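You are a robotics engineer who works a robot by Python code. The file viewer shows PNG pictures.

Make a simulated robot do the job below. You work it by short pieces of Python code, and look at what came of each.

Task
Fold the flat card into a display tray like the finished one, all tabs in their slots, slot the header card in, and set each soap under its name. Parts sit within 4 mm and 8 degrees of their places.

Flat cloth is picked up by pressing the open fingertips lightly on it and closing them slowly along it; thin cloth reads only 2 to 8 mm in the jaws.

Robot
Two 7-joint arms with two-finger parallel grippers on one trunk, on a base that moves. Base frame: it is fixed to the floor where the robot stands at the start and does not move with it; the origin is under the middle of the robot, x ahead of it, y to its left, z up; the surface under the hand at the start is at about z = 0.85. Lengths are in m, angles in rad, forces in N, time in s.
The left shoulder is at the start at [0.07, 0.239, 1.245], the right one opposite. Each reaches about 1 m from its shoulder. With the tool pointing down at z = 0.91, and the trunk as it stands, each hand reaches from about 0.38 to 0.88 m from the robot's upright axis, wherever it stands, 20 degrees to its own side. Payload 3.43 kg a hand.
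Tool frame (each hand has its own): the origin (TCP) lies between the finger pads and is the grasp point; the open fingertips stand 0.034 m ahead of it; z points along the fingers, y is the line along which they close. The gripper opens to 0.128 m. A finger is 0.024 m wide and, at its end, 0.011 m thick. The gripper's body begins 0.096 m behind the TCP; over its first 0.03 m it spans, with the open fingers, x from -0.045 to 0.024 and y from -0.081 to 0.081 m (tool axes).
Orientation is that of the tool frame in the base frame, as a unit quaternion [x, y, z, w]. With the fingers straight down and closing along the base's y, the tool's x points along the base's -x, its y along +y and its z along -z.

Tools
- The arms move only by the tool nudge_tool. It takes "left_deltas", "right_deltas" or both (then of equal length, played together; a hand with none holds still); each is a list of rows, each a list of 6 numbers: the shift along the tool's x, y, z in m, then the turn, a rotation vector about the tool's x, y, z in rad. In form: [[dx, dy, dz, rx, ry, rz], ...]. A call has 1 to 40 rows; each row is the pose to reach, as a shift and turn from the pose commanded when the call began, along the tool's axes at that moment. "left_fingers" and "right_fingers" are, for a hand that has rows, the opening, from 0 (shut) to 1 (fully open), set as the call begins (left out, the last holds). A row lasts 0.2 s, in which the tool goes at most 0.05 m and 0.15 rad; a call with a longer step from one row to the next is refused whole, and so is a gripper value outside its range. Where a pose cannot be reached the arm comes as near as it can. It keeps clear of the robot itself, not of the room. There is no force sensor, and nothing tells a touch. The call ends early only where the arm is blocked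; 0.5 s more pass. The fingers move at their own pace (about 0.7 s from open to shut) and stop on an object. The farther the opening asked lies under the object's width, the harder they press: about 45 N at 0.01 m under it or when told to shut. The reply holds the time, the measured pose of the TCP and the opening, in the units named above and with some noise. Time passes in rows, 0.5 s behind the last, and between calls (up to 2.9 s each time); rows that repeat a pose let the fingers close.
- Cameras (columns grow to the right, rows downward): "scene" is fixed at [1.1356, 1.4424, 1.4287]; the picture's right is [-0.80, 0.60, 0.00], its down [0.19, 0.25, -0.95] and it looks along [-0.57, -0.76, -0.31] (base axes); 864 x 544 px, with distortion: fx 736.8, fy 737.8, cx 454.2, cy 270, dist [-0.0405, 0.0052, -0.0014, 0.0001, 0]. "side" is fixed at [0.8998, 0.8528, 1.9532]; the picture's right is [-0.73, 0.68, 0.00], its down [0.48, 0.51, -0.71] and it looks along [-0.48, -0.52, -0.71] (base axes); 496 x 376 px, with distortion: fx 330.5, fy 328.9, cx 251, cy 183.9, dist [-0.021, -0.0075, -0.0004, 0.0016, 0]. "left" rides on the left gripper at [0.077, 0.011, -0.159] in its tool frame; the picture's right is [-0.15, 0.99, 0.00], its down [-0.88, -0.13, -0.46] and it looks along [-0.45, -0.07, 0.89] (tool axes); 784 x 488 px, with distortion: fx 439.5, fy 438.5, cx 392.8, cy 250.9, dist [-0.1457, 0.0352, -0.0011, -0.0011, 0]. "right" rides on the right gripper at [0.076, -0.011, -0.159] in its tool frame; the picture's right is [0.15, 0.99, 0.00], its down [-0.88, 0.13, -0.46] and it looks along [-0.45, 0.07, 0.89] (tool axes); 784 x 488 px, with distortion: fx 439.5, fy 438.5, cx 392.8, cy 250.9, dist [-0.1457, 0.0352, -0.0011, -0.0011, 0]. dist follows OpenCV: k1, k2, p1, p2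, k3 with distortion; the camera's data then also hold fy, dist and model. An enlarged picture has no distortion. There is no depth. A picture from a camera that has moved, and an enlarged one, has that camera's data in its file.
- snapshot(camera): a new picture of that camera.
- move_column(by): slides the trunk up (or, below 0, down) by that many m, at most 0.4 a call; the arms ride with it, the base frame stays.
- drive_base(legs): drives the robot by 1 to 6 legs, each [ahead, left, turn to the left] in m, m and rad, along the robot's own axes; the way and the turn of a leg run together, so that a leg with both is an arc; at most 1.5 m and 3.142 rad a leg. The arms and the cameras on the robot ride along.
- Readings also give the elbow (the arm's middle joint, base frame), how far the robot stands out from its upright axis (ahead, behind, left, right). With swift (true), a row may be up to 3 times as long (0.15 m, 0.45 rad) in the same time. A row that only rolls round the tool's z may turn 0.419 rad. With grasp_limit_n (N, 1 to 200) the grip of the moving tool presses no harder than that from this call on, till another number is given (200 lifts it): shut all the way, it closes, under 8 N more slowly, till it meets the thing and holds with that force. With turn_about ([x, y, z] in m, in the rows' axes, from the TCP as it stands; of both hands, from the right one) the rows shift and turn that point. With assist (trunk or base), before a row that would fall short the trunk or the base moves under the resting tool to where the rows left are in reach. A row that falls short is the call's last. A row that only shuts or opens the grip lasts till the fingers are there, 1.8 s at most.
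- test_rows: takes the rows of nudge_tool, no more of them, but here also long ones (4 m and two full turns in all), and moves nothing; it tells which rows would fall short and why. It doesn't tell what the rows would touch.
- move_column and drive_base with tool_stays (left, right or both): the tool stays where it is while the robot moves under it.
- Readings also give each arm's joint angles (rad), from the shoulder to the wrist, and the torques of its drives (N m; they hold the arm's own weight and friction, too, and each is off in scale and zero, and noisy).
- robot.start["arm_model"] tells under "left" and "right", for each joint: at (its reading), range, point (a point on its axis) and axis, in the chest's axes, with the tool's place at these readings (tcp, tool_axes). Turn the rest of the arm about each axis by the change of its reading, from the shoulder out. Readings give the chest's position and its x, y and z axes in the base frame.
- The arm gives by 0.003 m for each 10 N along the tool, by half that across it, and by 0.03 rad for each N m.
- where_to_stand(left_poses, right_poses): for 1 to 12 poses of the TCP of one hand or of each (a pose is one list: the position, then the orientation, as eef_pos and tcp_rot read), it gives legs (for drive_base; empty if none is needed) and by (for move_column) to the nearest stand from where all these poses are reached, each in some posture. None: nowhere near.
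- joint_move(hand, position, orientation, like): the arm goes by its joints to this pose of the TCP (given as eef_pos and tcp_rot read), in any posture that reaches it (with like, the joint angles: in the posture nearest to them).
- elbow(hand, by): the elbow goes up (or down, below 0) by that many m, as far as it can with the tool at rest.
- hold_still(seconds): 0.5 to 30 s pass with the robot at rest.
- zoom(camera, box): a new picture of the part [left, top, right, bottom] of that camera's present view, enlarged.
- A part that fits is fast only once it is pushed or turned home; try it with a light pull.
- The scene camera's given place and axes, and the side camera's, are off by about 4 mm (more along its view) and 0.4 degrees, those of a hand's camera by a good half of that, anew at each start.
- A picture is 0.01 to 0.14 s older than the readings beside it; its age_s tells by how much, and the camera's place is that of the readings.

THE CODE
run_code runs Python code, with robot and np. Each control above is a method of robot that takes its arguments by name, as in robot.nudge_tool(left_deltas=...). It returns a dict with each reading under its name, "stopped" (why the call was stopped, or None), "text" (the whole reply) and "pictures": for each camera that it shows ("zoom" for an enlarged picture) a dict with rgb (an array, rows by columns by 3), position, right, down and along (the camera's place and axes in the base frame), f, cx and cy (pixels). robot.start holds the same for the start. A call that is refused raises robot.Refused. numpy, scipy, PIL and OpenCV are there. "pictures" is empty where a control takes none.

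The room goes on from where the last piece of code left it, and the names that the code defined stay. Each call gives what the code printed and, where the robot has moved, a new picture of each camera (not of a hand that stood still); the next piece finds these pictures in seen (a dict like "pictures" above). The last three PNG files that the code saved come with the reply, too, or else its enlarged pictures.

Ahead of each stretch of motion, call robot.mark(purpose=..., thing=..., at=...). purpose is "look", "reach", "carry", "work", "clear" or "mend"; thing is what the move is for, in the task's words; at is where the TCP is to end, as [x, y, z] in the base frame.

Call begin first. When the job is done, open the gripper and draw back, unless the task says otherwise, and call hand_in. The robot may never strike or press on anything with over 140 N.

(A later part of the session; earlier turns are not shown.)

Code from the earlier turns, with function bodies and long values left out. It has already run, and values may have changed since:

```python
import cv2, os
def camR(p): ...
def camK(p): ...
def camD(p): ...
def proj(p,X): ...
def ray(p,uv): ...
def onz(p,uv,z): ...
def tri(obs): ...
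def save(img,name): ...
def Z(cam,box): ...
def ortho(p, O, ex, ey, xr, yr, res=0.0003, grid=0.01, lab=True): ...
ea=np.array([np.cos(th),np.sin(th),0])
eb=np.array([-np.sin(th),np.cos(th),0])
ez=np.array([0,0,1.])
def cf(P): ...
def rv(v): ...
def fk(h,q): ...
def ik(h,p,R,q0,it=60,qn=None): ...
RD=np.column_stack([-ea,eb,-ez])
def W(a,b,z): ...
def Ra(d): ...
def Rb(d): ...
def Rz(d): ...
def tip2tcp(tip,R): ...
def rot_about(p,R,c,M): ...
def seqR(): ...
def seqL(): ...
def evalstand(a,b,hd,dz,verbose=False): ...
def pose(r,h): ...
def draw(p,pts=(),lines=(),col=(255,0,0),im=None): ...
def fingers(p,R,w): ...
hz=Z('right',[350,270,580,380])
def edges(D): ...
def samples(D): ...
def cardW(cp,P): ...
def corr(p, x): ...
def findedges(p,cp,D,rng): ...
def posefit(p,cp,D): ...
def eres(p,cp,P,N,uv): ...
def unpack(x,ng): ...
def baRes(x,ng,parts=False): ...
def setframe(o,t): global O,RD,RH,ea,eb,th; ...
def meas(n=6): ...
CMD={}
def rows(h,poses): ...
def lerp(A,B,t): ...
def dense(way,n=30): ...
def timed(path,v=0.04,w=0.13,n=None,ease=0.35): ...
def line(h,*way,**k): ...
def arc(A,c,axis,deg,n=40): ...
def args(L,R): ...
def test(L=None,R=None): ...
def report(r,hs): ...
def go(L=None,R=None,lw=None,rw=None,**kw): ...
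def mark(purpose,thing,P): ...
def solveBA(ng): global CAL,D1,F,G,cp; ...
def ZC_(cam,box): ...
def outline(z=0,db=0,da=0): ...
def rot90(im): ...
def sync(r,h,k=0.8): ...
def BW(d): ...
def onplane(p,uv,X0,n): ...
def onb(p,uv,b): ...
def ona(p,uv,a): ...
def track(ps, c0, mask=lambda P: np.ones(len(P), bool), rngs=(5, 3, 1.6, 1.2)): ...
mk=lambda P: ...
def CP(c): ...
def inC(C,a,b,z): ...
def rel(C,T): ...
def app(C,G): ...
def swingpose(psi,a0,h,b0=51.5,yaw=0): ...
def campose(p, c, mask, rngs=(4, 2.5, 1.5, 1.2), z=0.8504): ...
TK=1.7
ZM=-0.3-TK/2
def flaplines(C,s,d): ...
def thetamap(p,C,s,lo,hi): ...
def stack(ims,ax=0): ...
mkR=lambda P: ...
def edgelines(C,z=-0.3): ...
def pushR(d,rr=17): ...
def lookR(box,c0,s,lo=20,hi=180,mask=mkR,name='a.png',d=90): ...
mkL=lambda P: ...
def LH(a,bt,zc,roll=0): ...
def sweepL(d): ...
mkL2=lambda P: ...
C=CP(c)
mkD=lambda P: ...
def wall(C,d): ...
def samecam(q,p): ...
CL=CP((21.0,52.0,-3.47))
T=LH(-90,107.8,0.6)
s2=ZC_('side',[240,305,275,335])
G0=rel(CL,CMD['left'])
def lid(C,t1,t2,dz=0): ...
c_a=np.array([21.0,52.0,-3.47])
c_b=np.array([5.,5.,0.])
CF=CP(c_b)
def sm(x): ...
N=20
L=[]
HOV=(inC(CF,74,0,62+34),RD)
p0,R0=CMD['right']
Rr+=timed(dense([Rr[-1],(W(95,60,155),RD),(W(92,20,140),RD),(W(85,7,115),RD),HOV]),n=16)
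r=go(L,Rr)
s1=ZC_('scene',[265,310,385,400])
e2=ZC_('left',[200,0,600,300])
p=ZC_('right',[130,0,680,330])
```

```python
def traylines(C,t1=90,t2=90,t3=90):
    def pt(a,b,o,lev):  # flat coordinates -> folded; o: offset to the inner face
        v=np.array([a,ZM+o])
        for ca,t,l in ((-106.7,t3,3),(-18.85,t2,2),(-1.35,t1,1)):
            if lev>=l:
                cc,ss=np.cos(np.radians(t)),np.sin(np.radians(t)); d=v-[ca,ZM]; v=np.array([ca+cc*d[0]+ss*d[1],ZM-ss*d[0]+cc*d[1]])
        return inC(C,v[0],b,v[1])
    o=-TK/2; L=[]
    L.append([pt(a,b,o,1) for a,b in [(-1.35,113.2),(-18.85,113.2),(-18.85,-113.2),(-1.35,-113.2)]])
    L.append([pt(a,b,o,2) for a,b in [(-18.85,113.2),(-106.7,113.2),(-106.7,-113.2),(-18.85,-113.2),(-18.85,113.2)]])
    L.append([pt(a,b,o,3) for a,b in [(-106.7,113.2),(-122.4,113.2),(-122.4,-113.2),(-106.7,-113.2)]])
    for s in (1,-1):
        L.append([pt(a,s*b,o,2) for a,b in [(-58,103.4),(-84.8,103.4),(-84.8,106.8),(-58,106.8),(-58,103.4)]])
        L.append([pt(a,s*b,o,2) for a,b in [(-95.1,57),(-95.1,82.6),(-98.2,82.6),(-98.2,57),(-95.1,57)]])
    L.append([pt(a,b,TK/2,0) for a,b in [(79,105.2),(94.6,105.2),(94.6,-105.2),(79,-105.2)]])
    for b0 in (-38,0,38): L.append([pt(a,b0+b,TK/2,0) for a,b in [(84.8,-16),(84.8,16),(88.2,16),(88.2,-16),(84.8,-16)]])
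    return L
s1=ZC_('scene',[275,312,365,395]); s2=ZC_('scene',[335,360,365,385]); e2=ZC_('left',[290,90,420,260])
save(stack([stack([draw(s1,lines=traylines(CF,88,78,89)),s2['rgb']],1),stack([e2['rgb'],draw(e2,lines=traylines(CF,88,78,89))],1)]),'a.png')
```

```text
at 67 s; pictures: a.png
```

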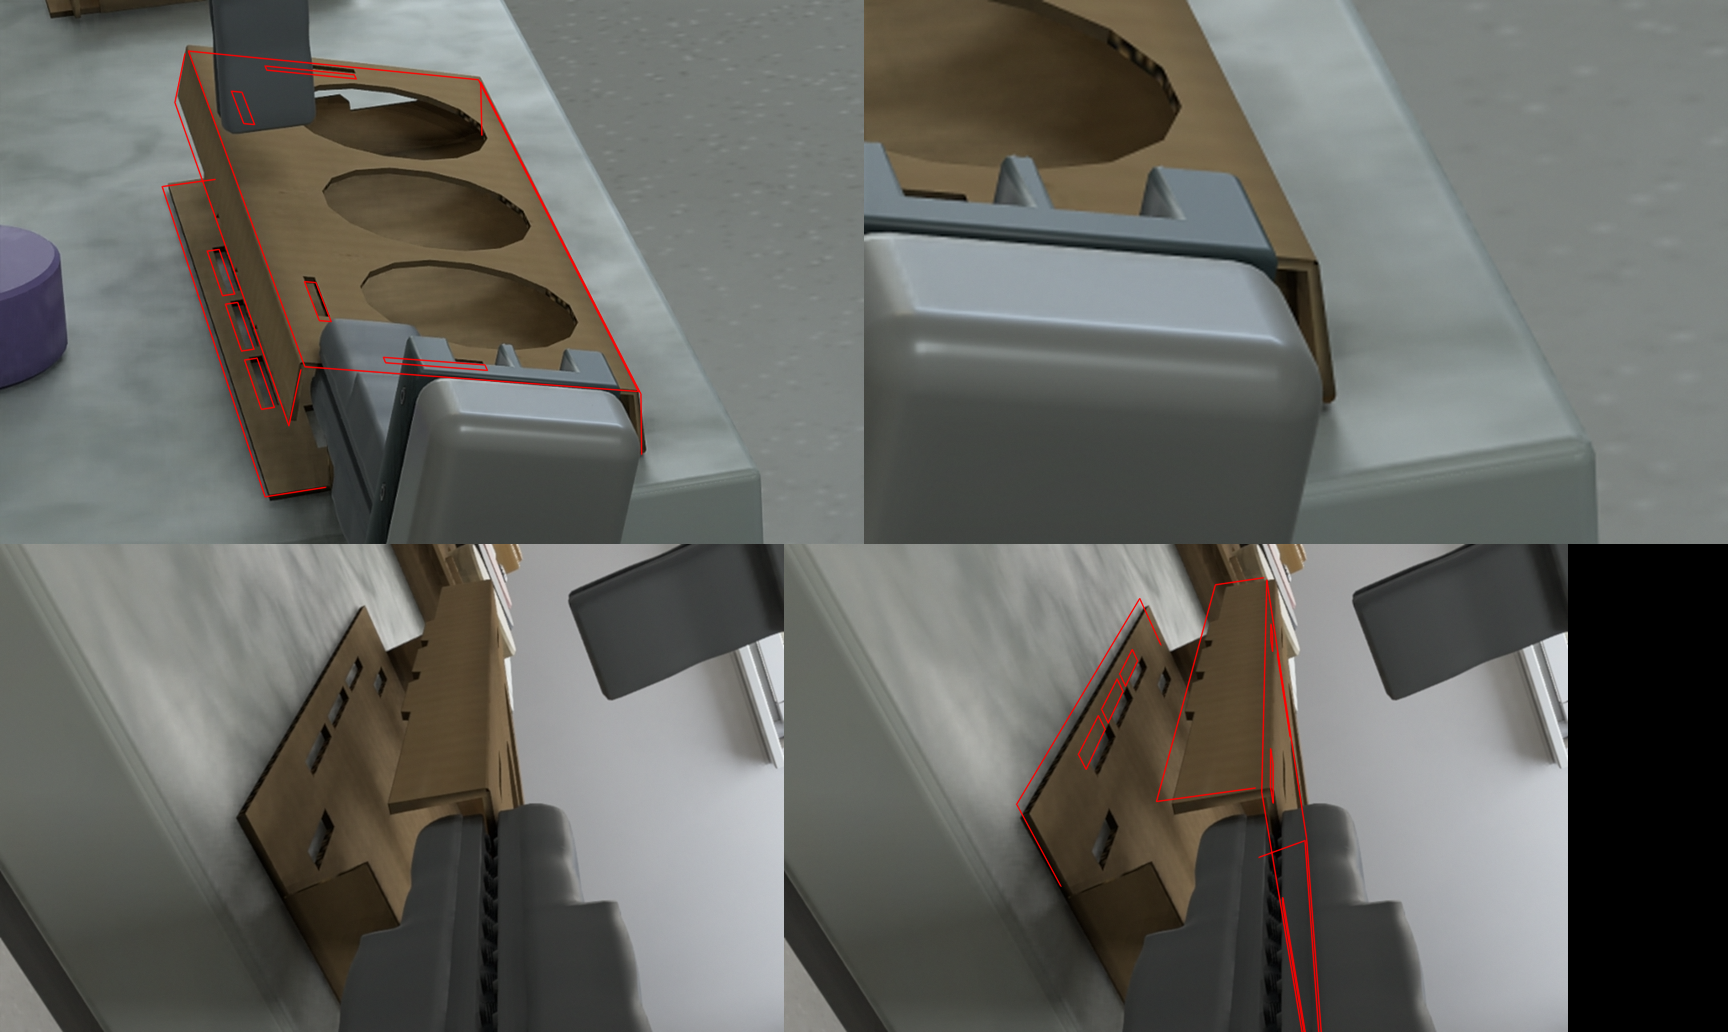

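```python
L=[lid(CF,88,d,dz=0.5) for d in (80,82.5,84.5,86,87.5,88.5,89.5)]
Rr=line('right',(inC(CF,72,0,30+34),RD),n=7)
mark('work','deck of the flat card',L[-1])
r=go(L,Rr)
def check():
    s1=ZC_('scene',[275,320,365,395]); e2=ZC_('left',[320,95,430,225]); pa=ZC_('right',[130,60,260,190]); pb=ZC_('right',[560,120,690,260])
    save(stack([stack([s1['rgb'],e2['rgb']],1),stack([pa['rgb'],pb['rgb']],1)]),'a.png')
check()
```

```text
left tcp [ 75.4 146.9  21.3] err mm [0.2 0.4 0.5] rot err deg [-0.18 -0.12 -0.  ] w 0.0006 q [0.567, 0.935, -0.777, 1.77, -0.538, 0.965, -0.038] tq [13.45, 8.09, 10.8, 2.94, 0.54, -0.01, -0.01]
right tcp [76.8  4.4 63. ] err mm [-0.2 -0.6 -1. ] rot err deg [ 0.02 -0.11 -0.16] w 0.0 q [1.62, 0.243, -1.503, 1.798, -1.513, 1.637, -1.585] tq [21.29, 0.92, 8.63, 1.0, -0.45, -0.39, 0.07]
at 69 s; pictures: scene, right, left, side, a.png
```

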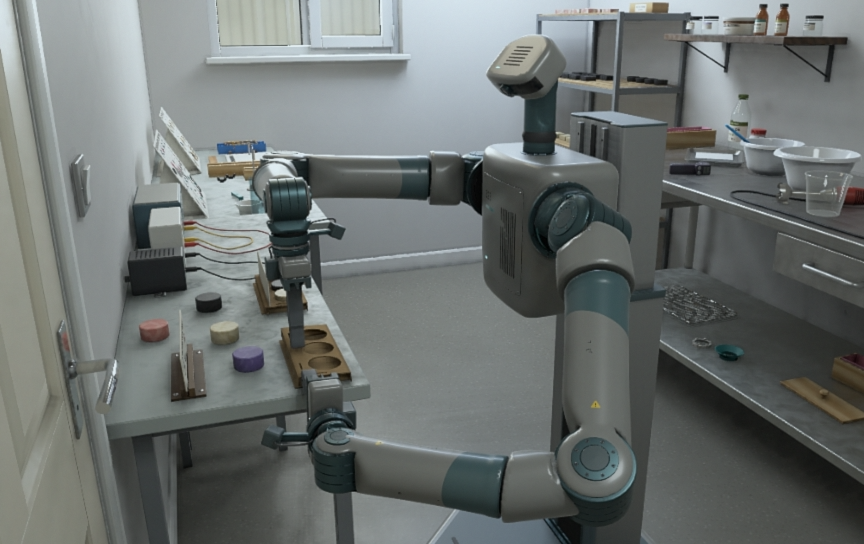

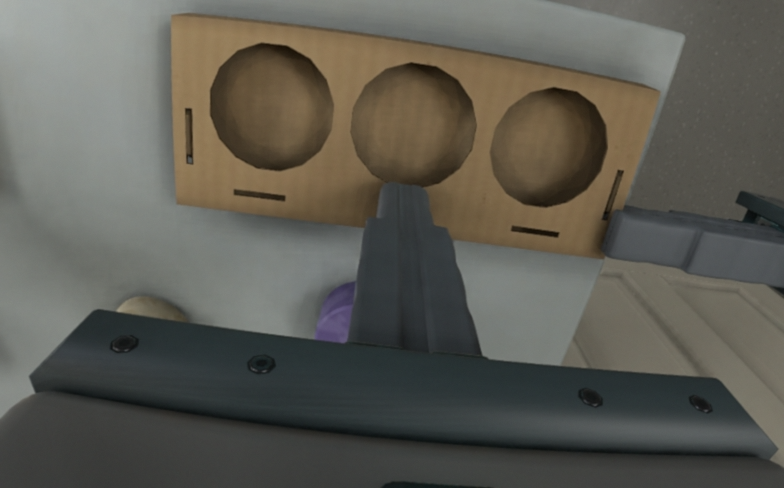

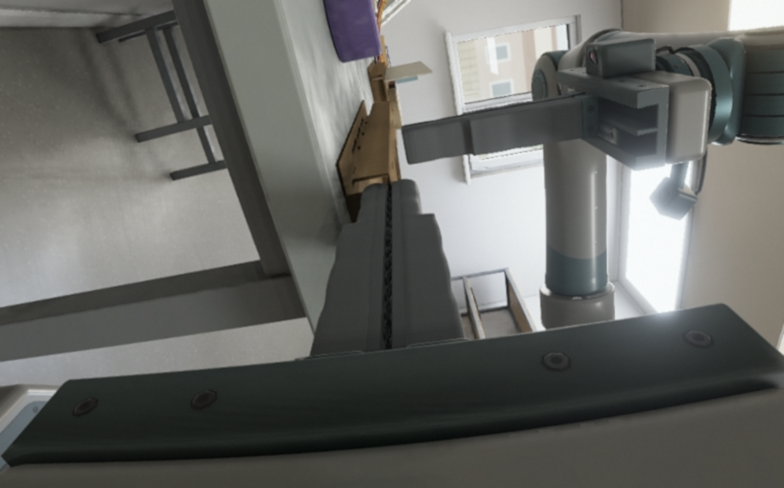

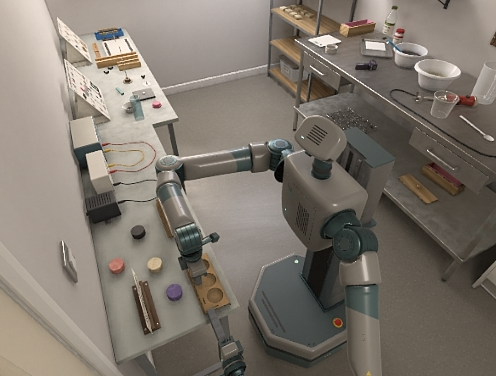

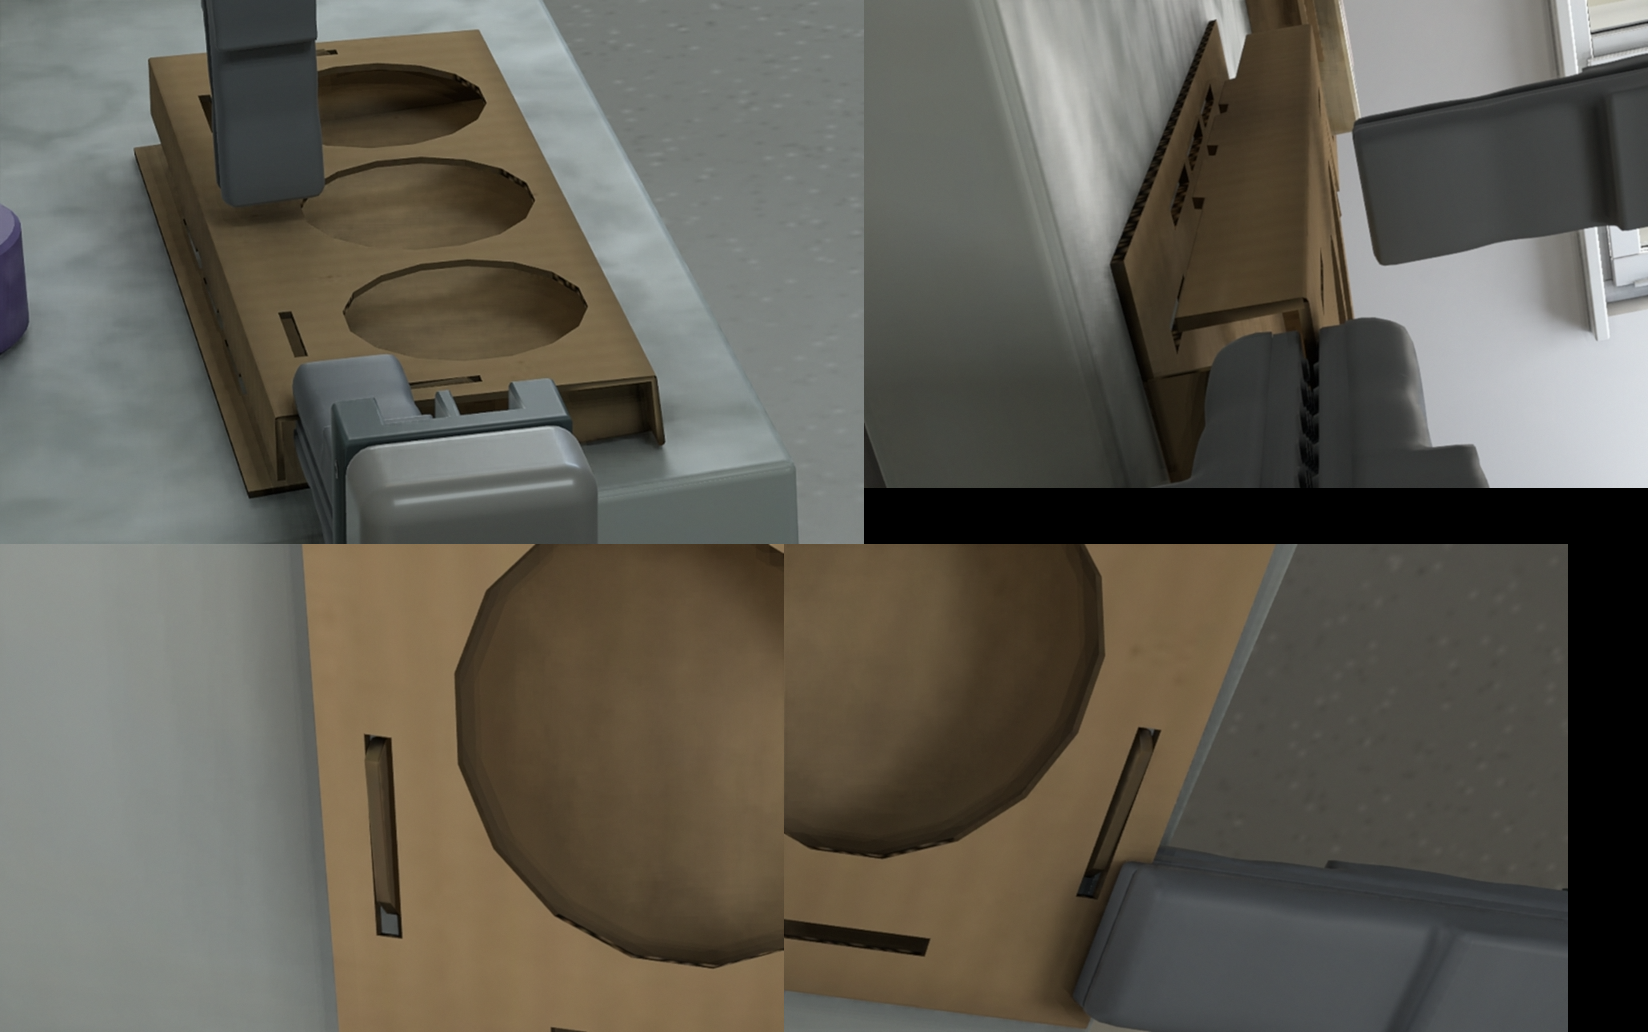

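```python
sA=ZC_('scene',[294,370,320,392]); sB=ZC_('scene',[335,364,361,386]); sC=ZC_('scene',[282,335,316,380]); eA=ZC_('left',[340,112,395,190])
save(stack([stack([sA['rgb'],sB['rgb']],1),stack([sC['rgb'],eA['rgb']],1)]),'a.png')
```

```text
at 69 s; pictures: a.png
```

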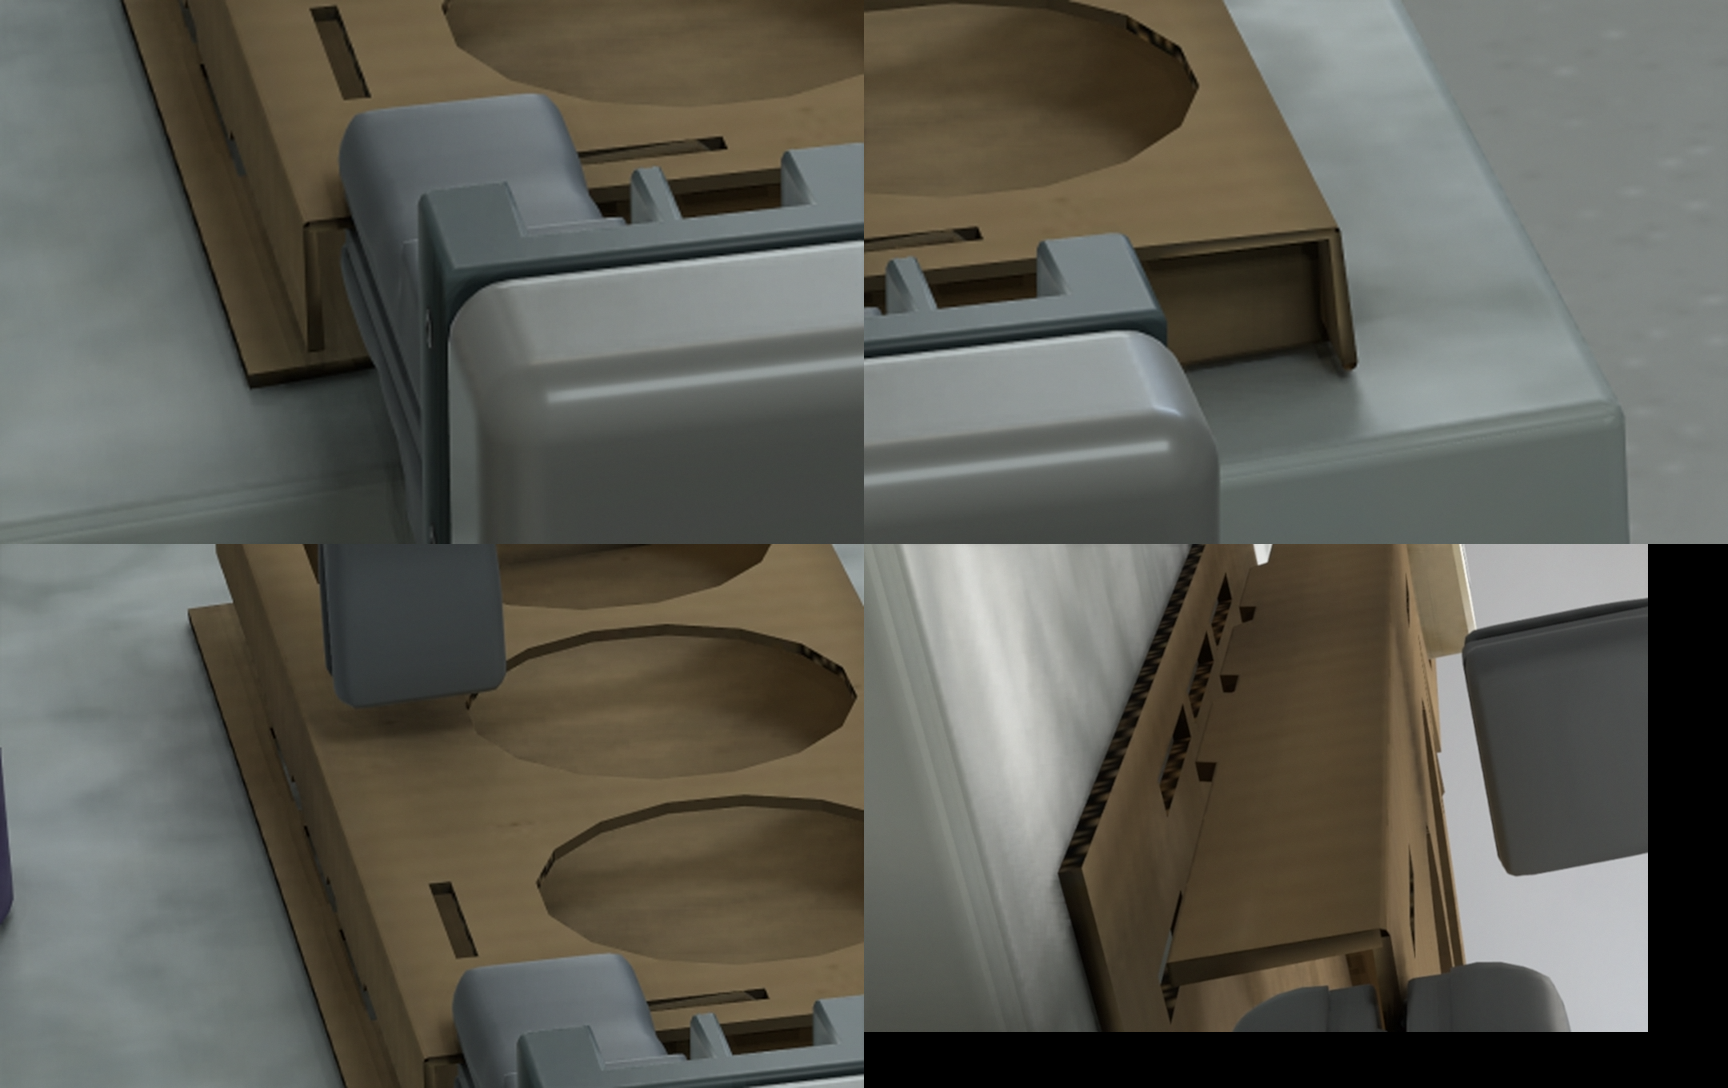

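```python
b0=5.5
print('base corner top',onb(sA,(247,375),b0+105.2),'bottom',onb(sA,(249,387),b0+105.2))
for nm,uv in dict(wall_bot_out=(309,351),wall_bot_in=(323,349),wall_top_out=(304,226),wall_top_in=(318,232)).items(): print(nm,onb(sA,uv,b0+113.2))
for nm,uv in dict(front_top=(1338-864,229),front_bot_out=(1357-864,362),front_bot=(1350-864,375),front_in_top=(1327-864,242)).items(): print(nm,onb(sB,uv,b0+113.2))
print('flap front edge',onb(sB,(1315-864,247),b0+106),onb(sB,(1319-864,338),b0+106))
# the finished tray for comparison
sF=ZC_('scene',[256,298,280,318]); sG=ZC_('scene',[290,295,314,315]); save(stack([sF['rgb'],sG['rgb']],1),'a.png')
```

```text
base corner top [ 99.5248 110.7     -0.1808] bottom [ 99.4047 110.7     -1.7235]
wall_bot_out [ 93.3264 118.7      5.6459]
wall_bot_in [ 91.755  118.7      5.6213]
wall_top_out [ 92.8447 118.7     21.2404]
wall_top_in [ 91.3449 118.7     20.2335]
front_top [  3.8794 118.7     17.1818]
front_bot_out [  2.4303 118.7     -0.1153]
front_bot [  3.3242 118.7     -1.6349]
front_in_top [  5.2348 118.7     15.7502]
flap front edge [  5.2765 111.5     11.7766] [  5.3458 111.5      0.0629]
at 69 s; pictures: a.png
```

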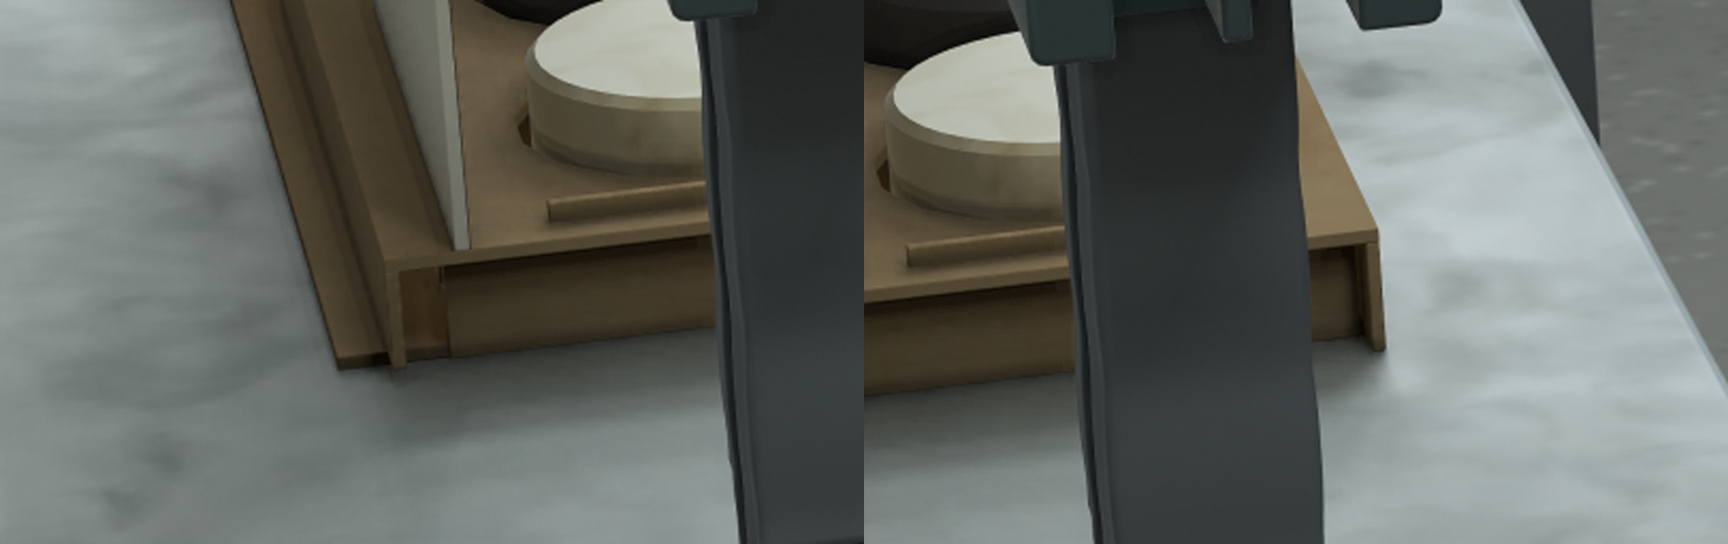

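```python
L=[lid(CP((5-1.5*t,5,0)),88,89.5+2.6*t,dz=0.5-1.6*t) for t in (0.2,0.4,0.6,0.8,1)]
print(cf(L[-1][0]))
Rr=line('right',(W(77,5,52.8),RD),n=5)
mark('work','tabs of the tray',L[-1])
r=go(L,Rr)
def check():
    s1=ZC_('scene',[275,320,365,395]); e2=ZC_('left',[330,105,410,205]); pa=ZC_('right',[120,70,250,200]); sA=ZC_('scene',[294,370,320,392])
    save(stack([stack([s1['rgb'],e2['rgb']],1),stack([sA['rgb'],pa['rgb']],1)]),'a.png'); return sA
sA=check()
```

```text
[ 73.6641 146.522   15.9635]
left tcp [ 75.1 147.   17.6] err mm [1.5 0.5 1.6] rot err deg [ 0.02 -0.23  0.17] w 0.0006 q [0.567, 0.939, -0.789, 1.77, -0.532, 0.958, -0.007] tq [11.02, 8.71, 8.64, 2.25, -0.05, 0.47, 0.0]
right tcp [77.5  4.1 52.4] err mm [ 0.5 -0.9 -0.4] rot err deg [ 0.03 -0.23 -0.16] w 0.0 q [1.604, 0.244, -1.513, 1.801, -1.531, 1.627, -1.585] tq [21.46, 1.64, 8.67, 1.11, -0.11, -0.31, 0.11]
at 70 s; pictures: scene, right, left, side, a.png
```

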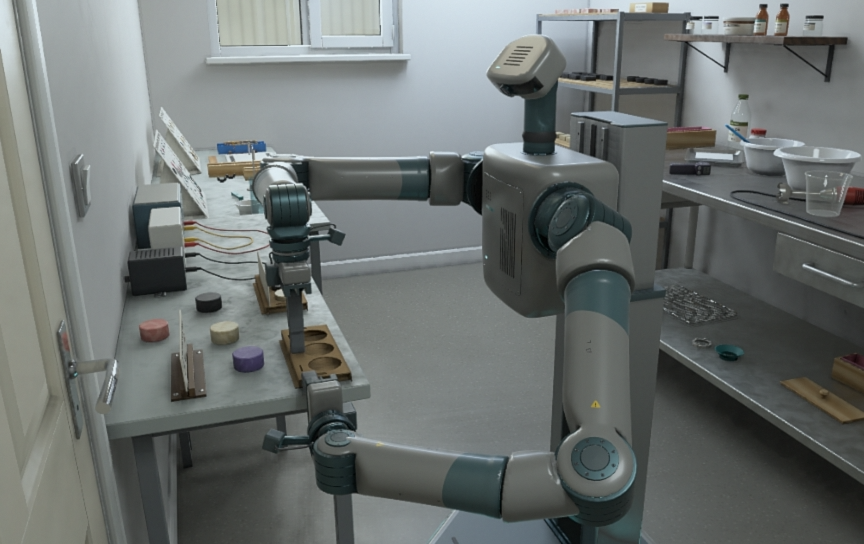

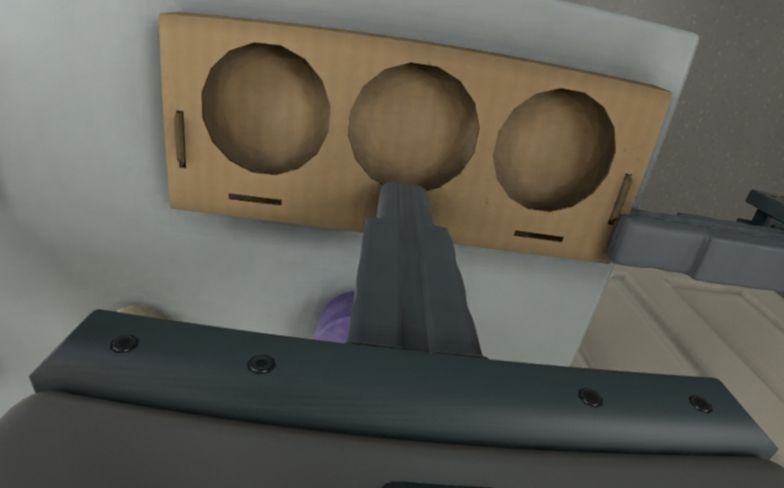

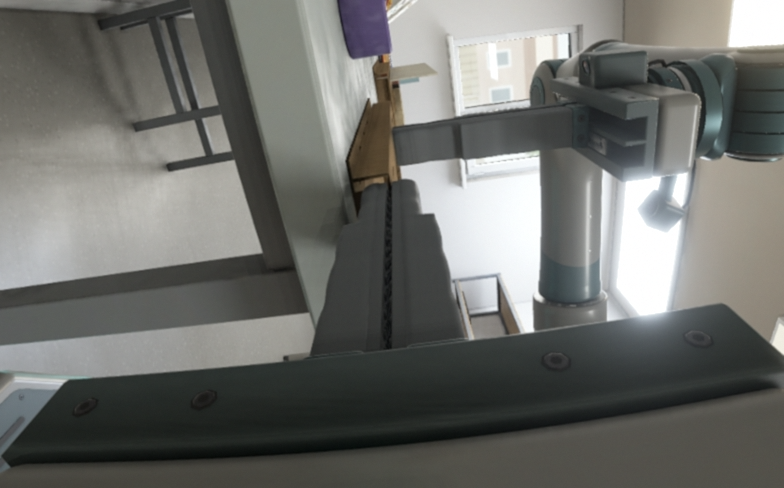

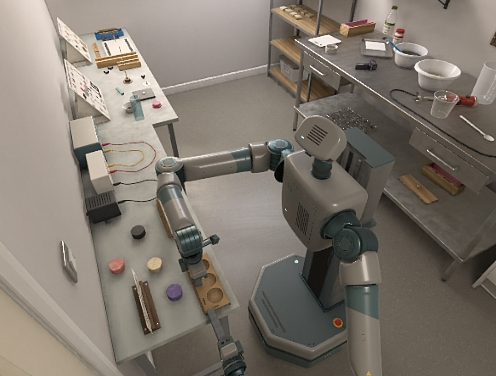

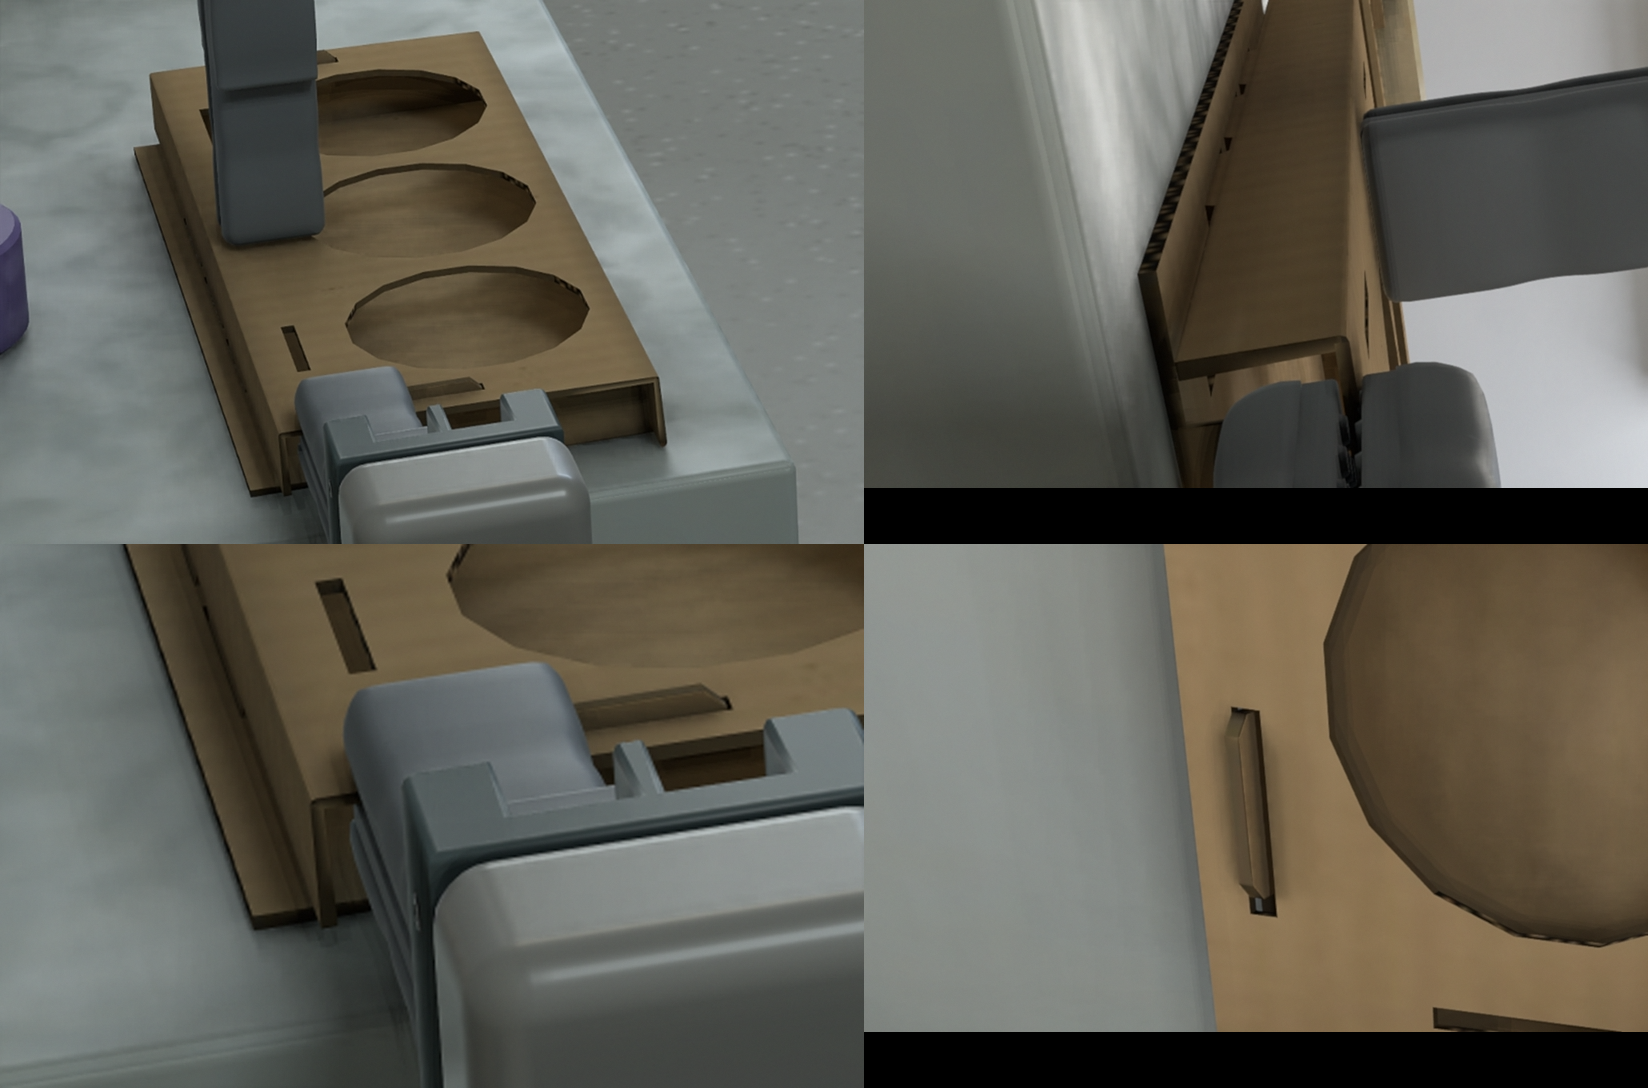

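```python
PR=(W(77,5,45.5),RD)
mark('work','tabs of the tray',PR)
r=go(R=line('right',PR,n=3)+[PR])
sA=check()
print(onb(sA,(328,382),118.7))
```

```text
right tcp [75.3  3.9 50.9] err mm [-1.7 -1.1  5.4] rot err deg [ 0.15 -0.21 -0.05] w 0.0 q [1.6, 0.248, -1.513, 1.801, -1.536, 1.623, -1.588] tq [16.41, 2.24, 3.22, 1.08, -0.72, 0.16, 0.18]
[ 91.4718 118.7      1.4099]
at 71 s; pictures: scene, side, a.png
```

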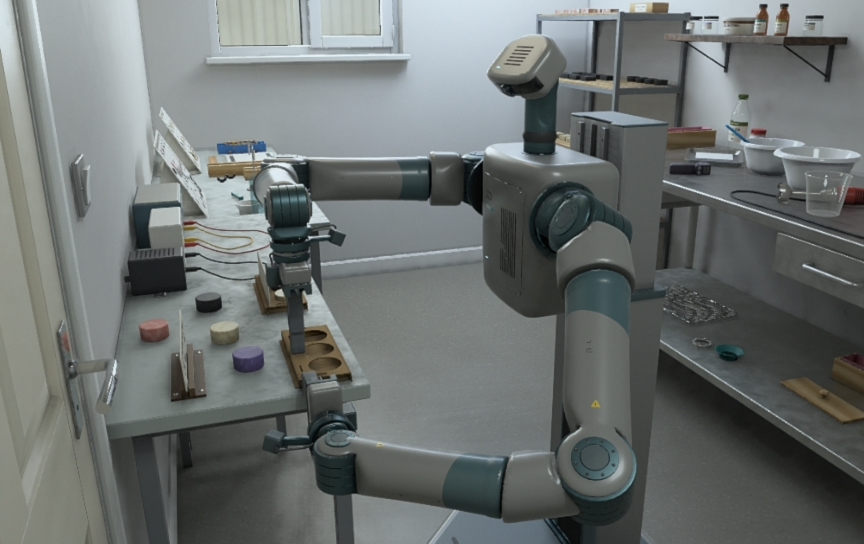

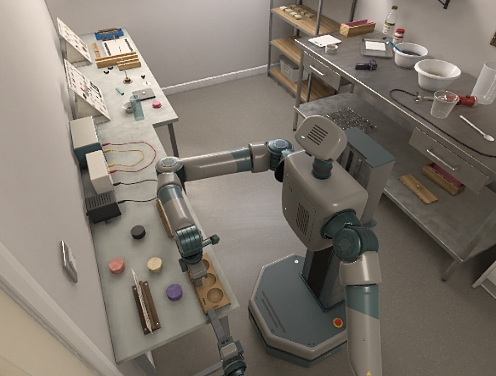

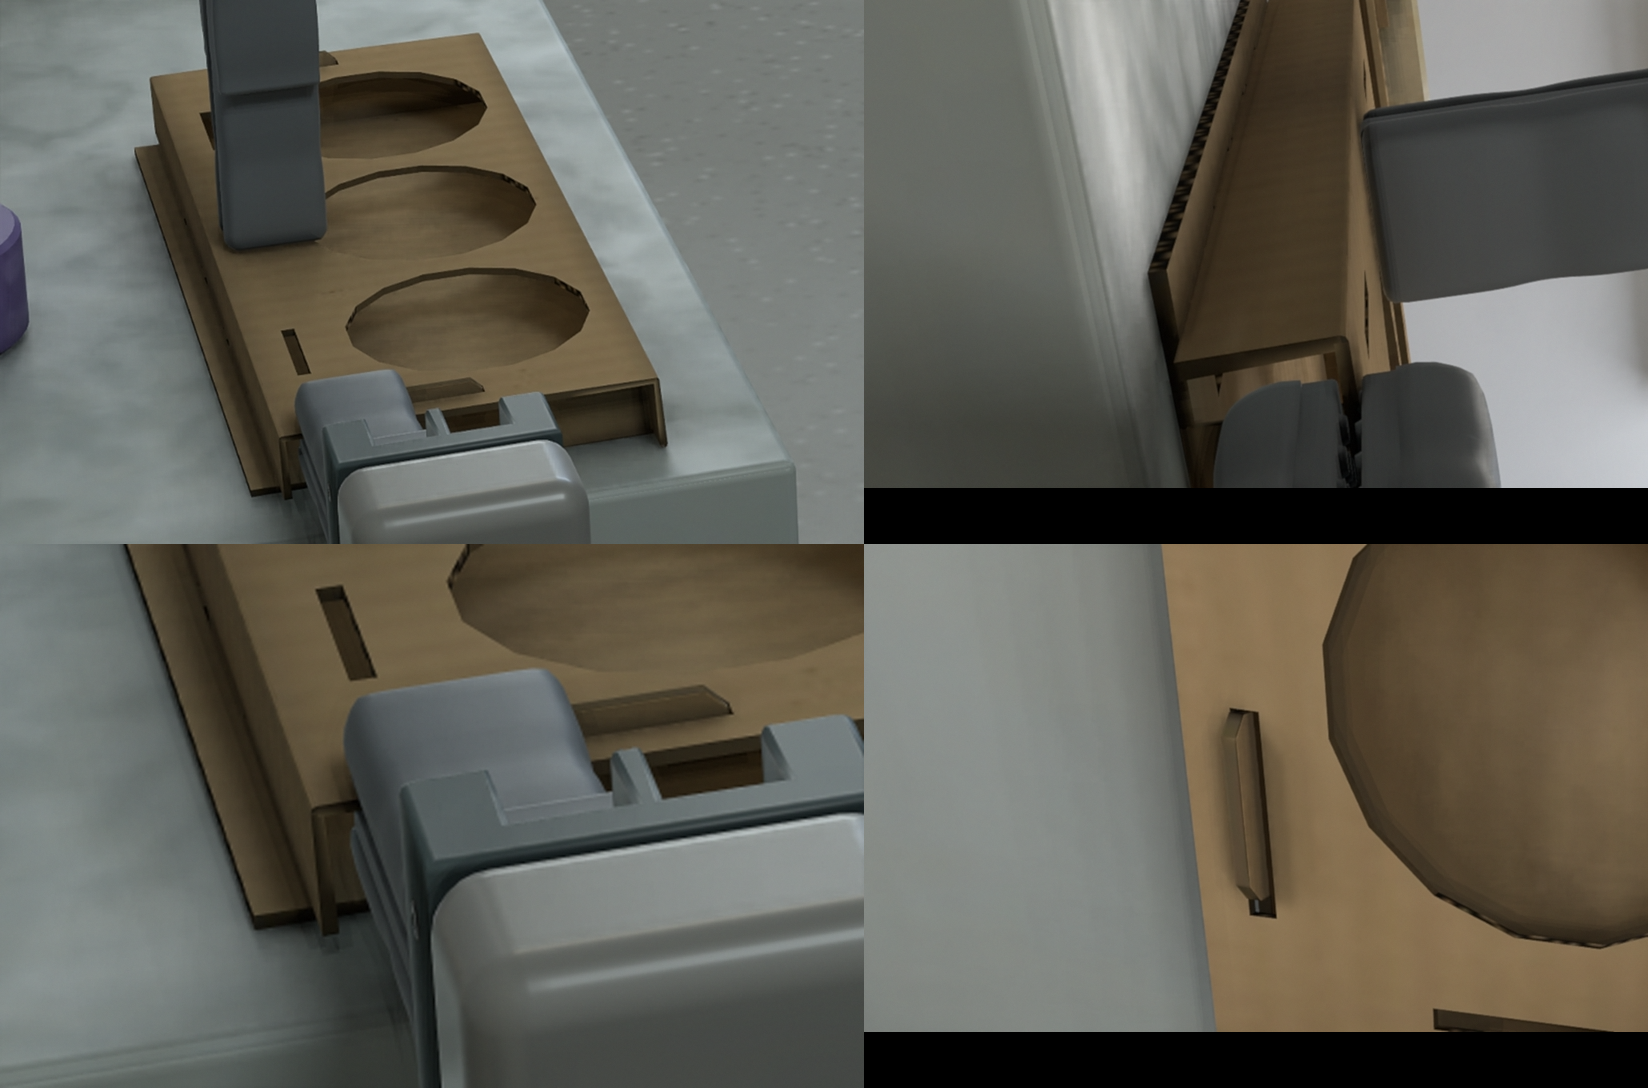

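```python
Lhome=CMD['left']
UP=(Lhome[0]+ez*0.006+ea*0.001,Lhome[1])
Rr=line('right',(W(77,5,66),RD),n=2)
mark('work','tabs of the tray',UP)
r=go([Lhome,Lhome,lerp(Lhome,UP,0.5),UP],Rr)
sA=check()
```

```text
left tcp [ 75.7 146.6  22. ] err mm [1.  0.1 0. ] rot err deg [0.3  0.13 0.01] w 0.0006 q [0.581, 0.942, -0.792, 1.773, -0.536, 0.956, 0.01] tq [12.91, 8.45, 12.01, 3.25, 0.69, 0.1, -0.05]
right tcp [77.2  3.5 65.7] err mm [ 0.2 -1.5 -0.3] rot err deg [-0.1  -0.13 -0.16] w 0.0 q [1.621, 0.246, -1.497, 1.796, -1.51, 1.642, -1.588] tq [21.81, 1.56, 9.08, 1.26, -0.18, -0.29, 0.13]
at 73 s; pictures: scene, right, left, side, a.png
```

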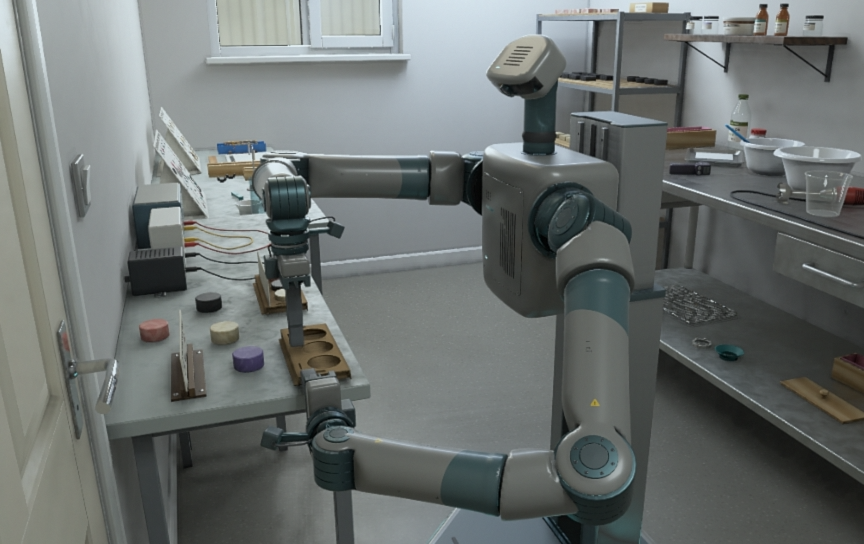

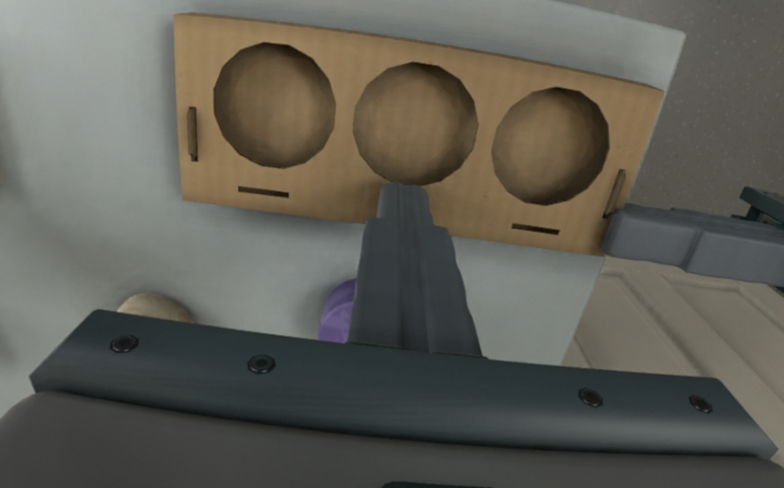

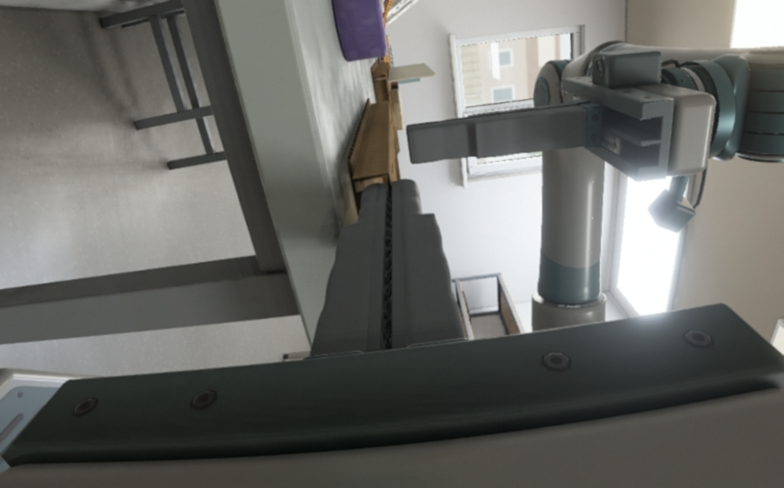

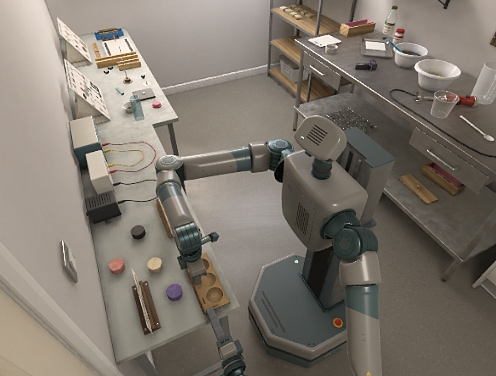

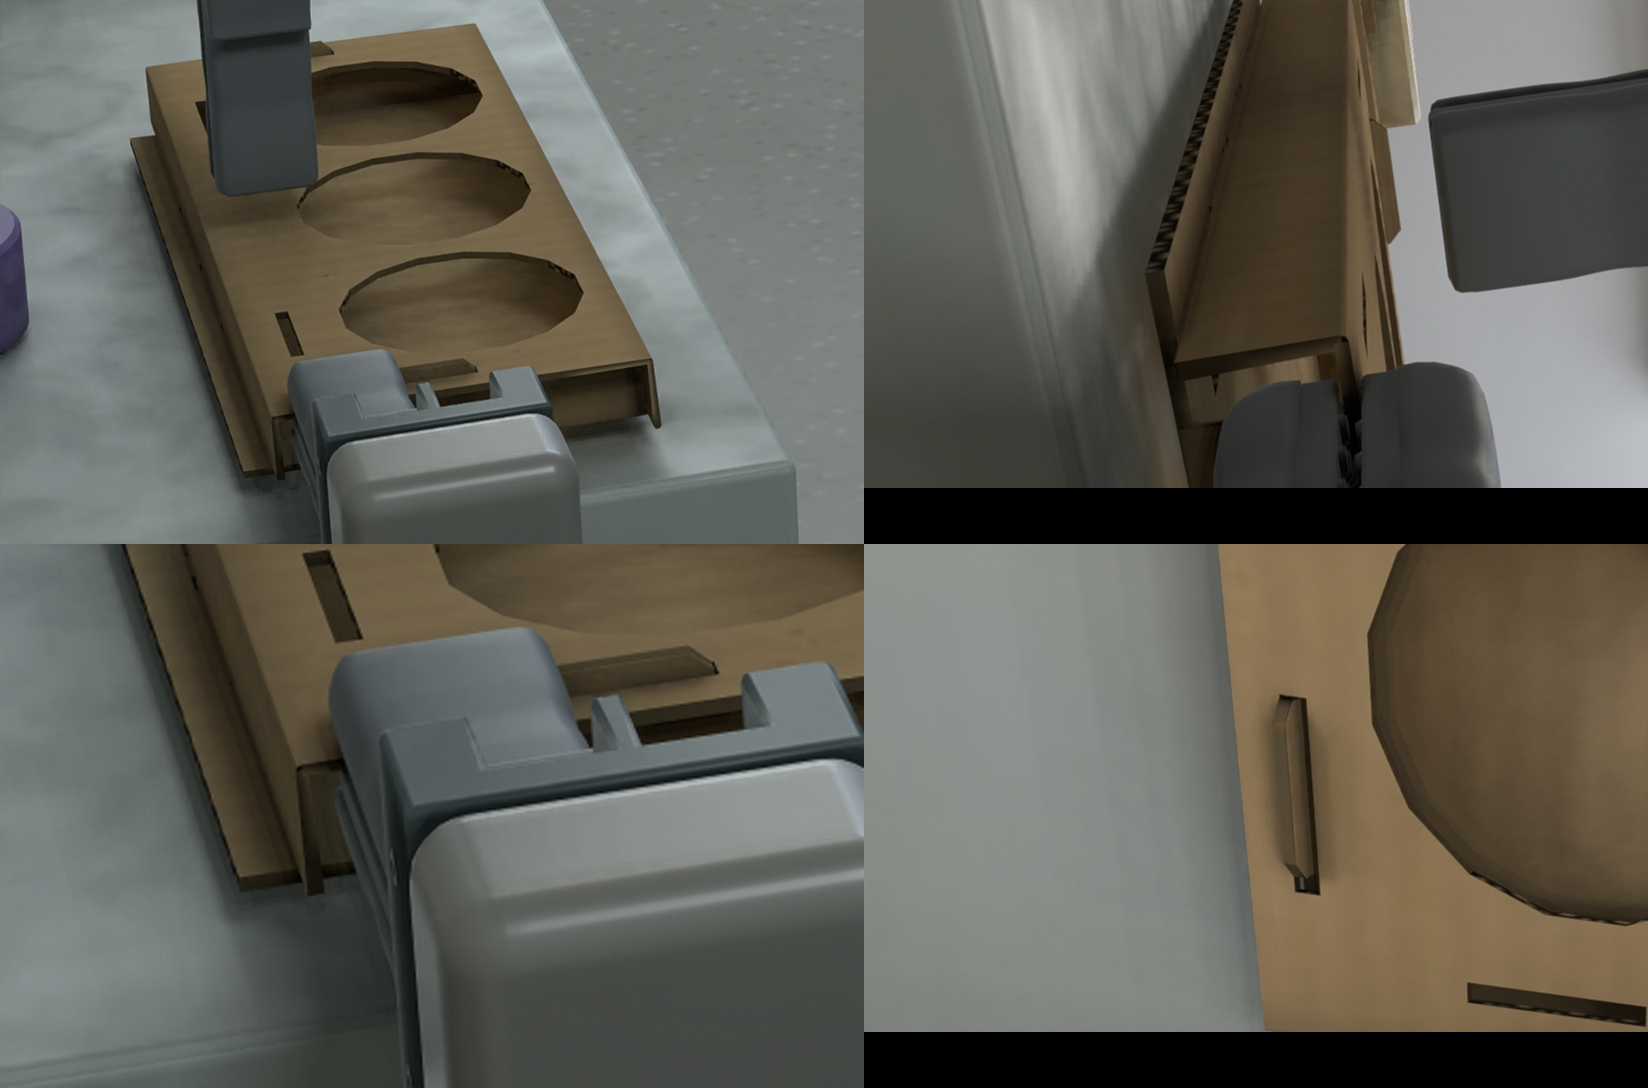

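```python
h1=ZC_('scene',[160,300,220,405]); h2=ZC_('scene',[170,303,195,320]); h3=ZC_('scene',[168,348,208,402])
save(stack([h1['rgb'][:,200:660],h2['rgb'][:,200:660],h3['rgb'][:,200:660]],1),'a.png'); save(hz['rgb'],'b.png')
```

```text
at 73 s; pictures: a.png, b.png
```

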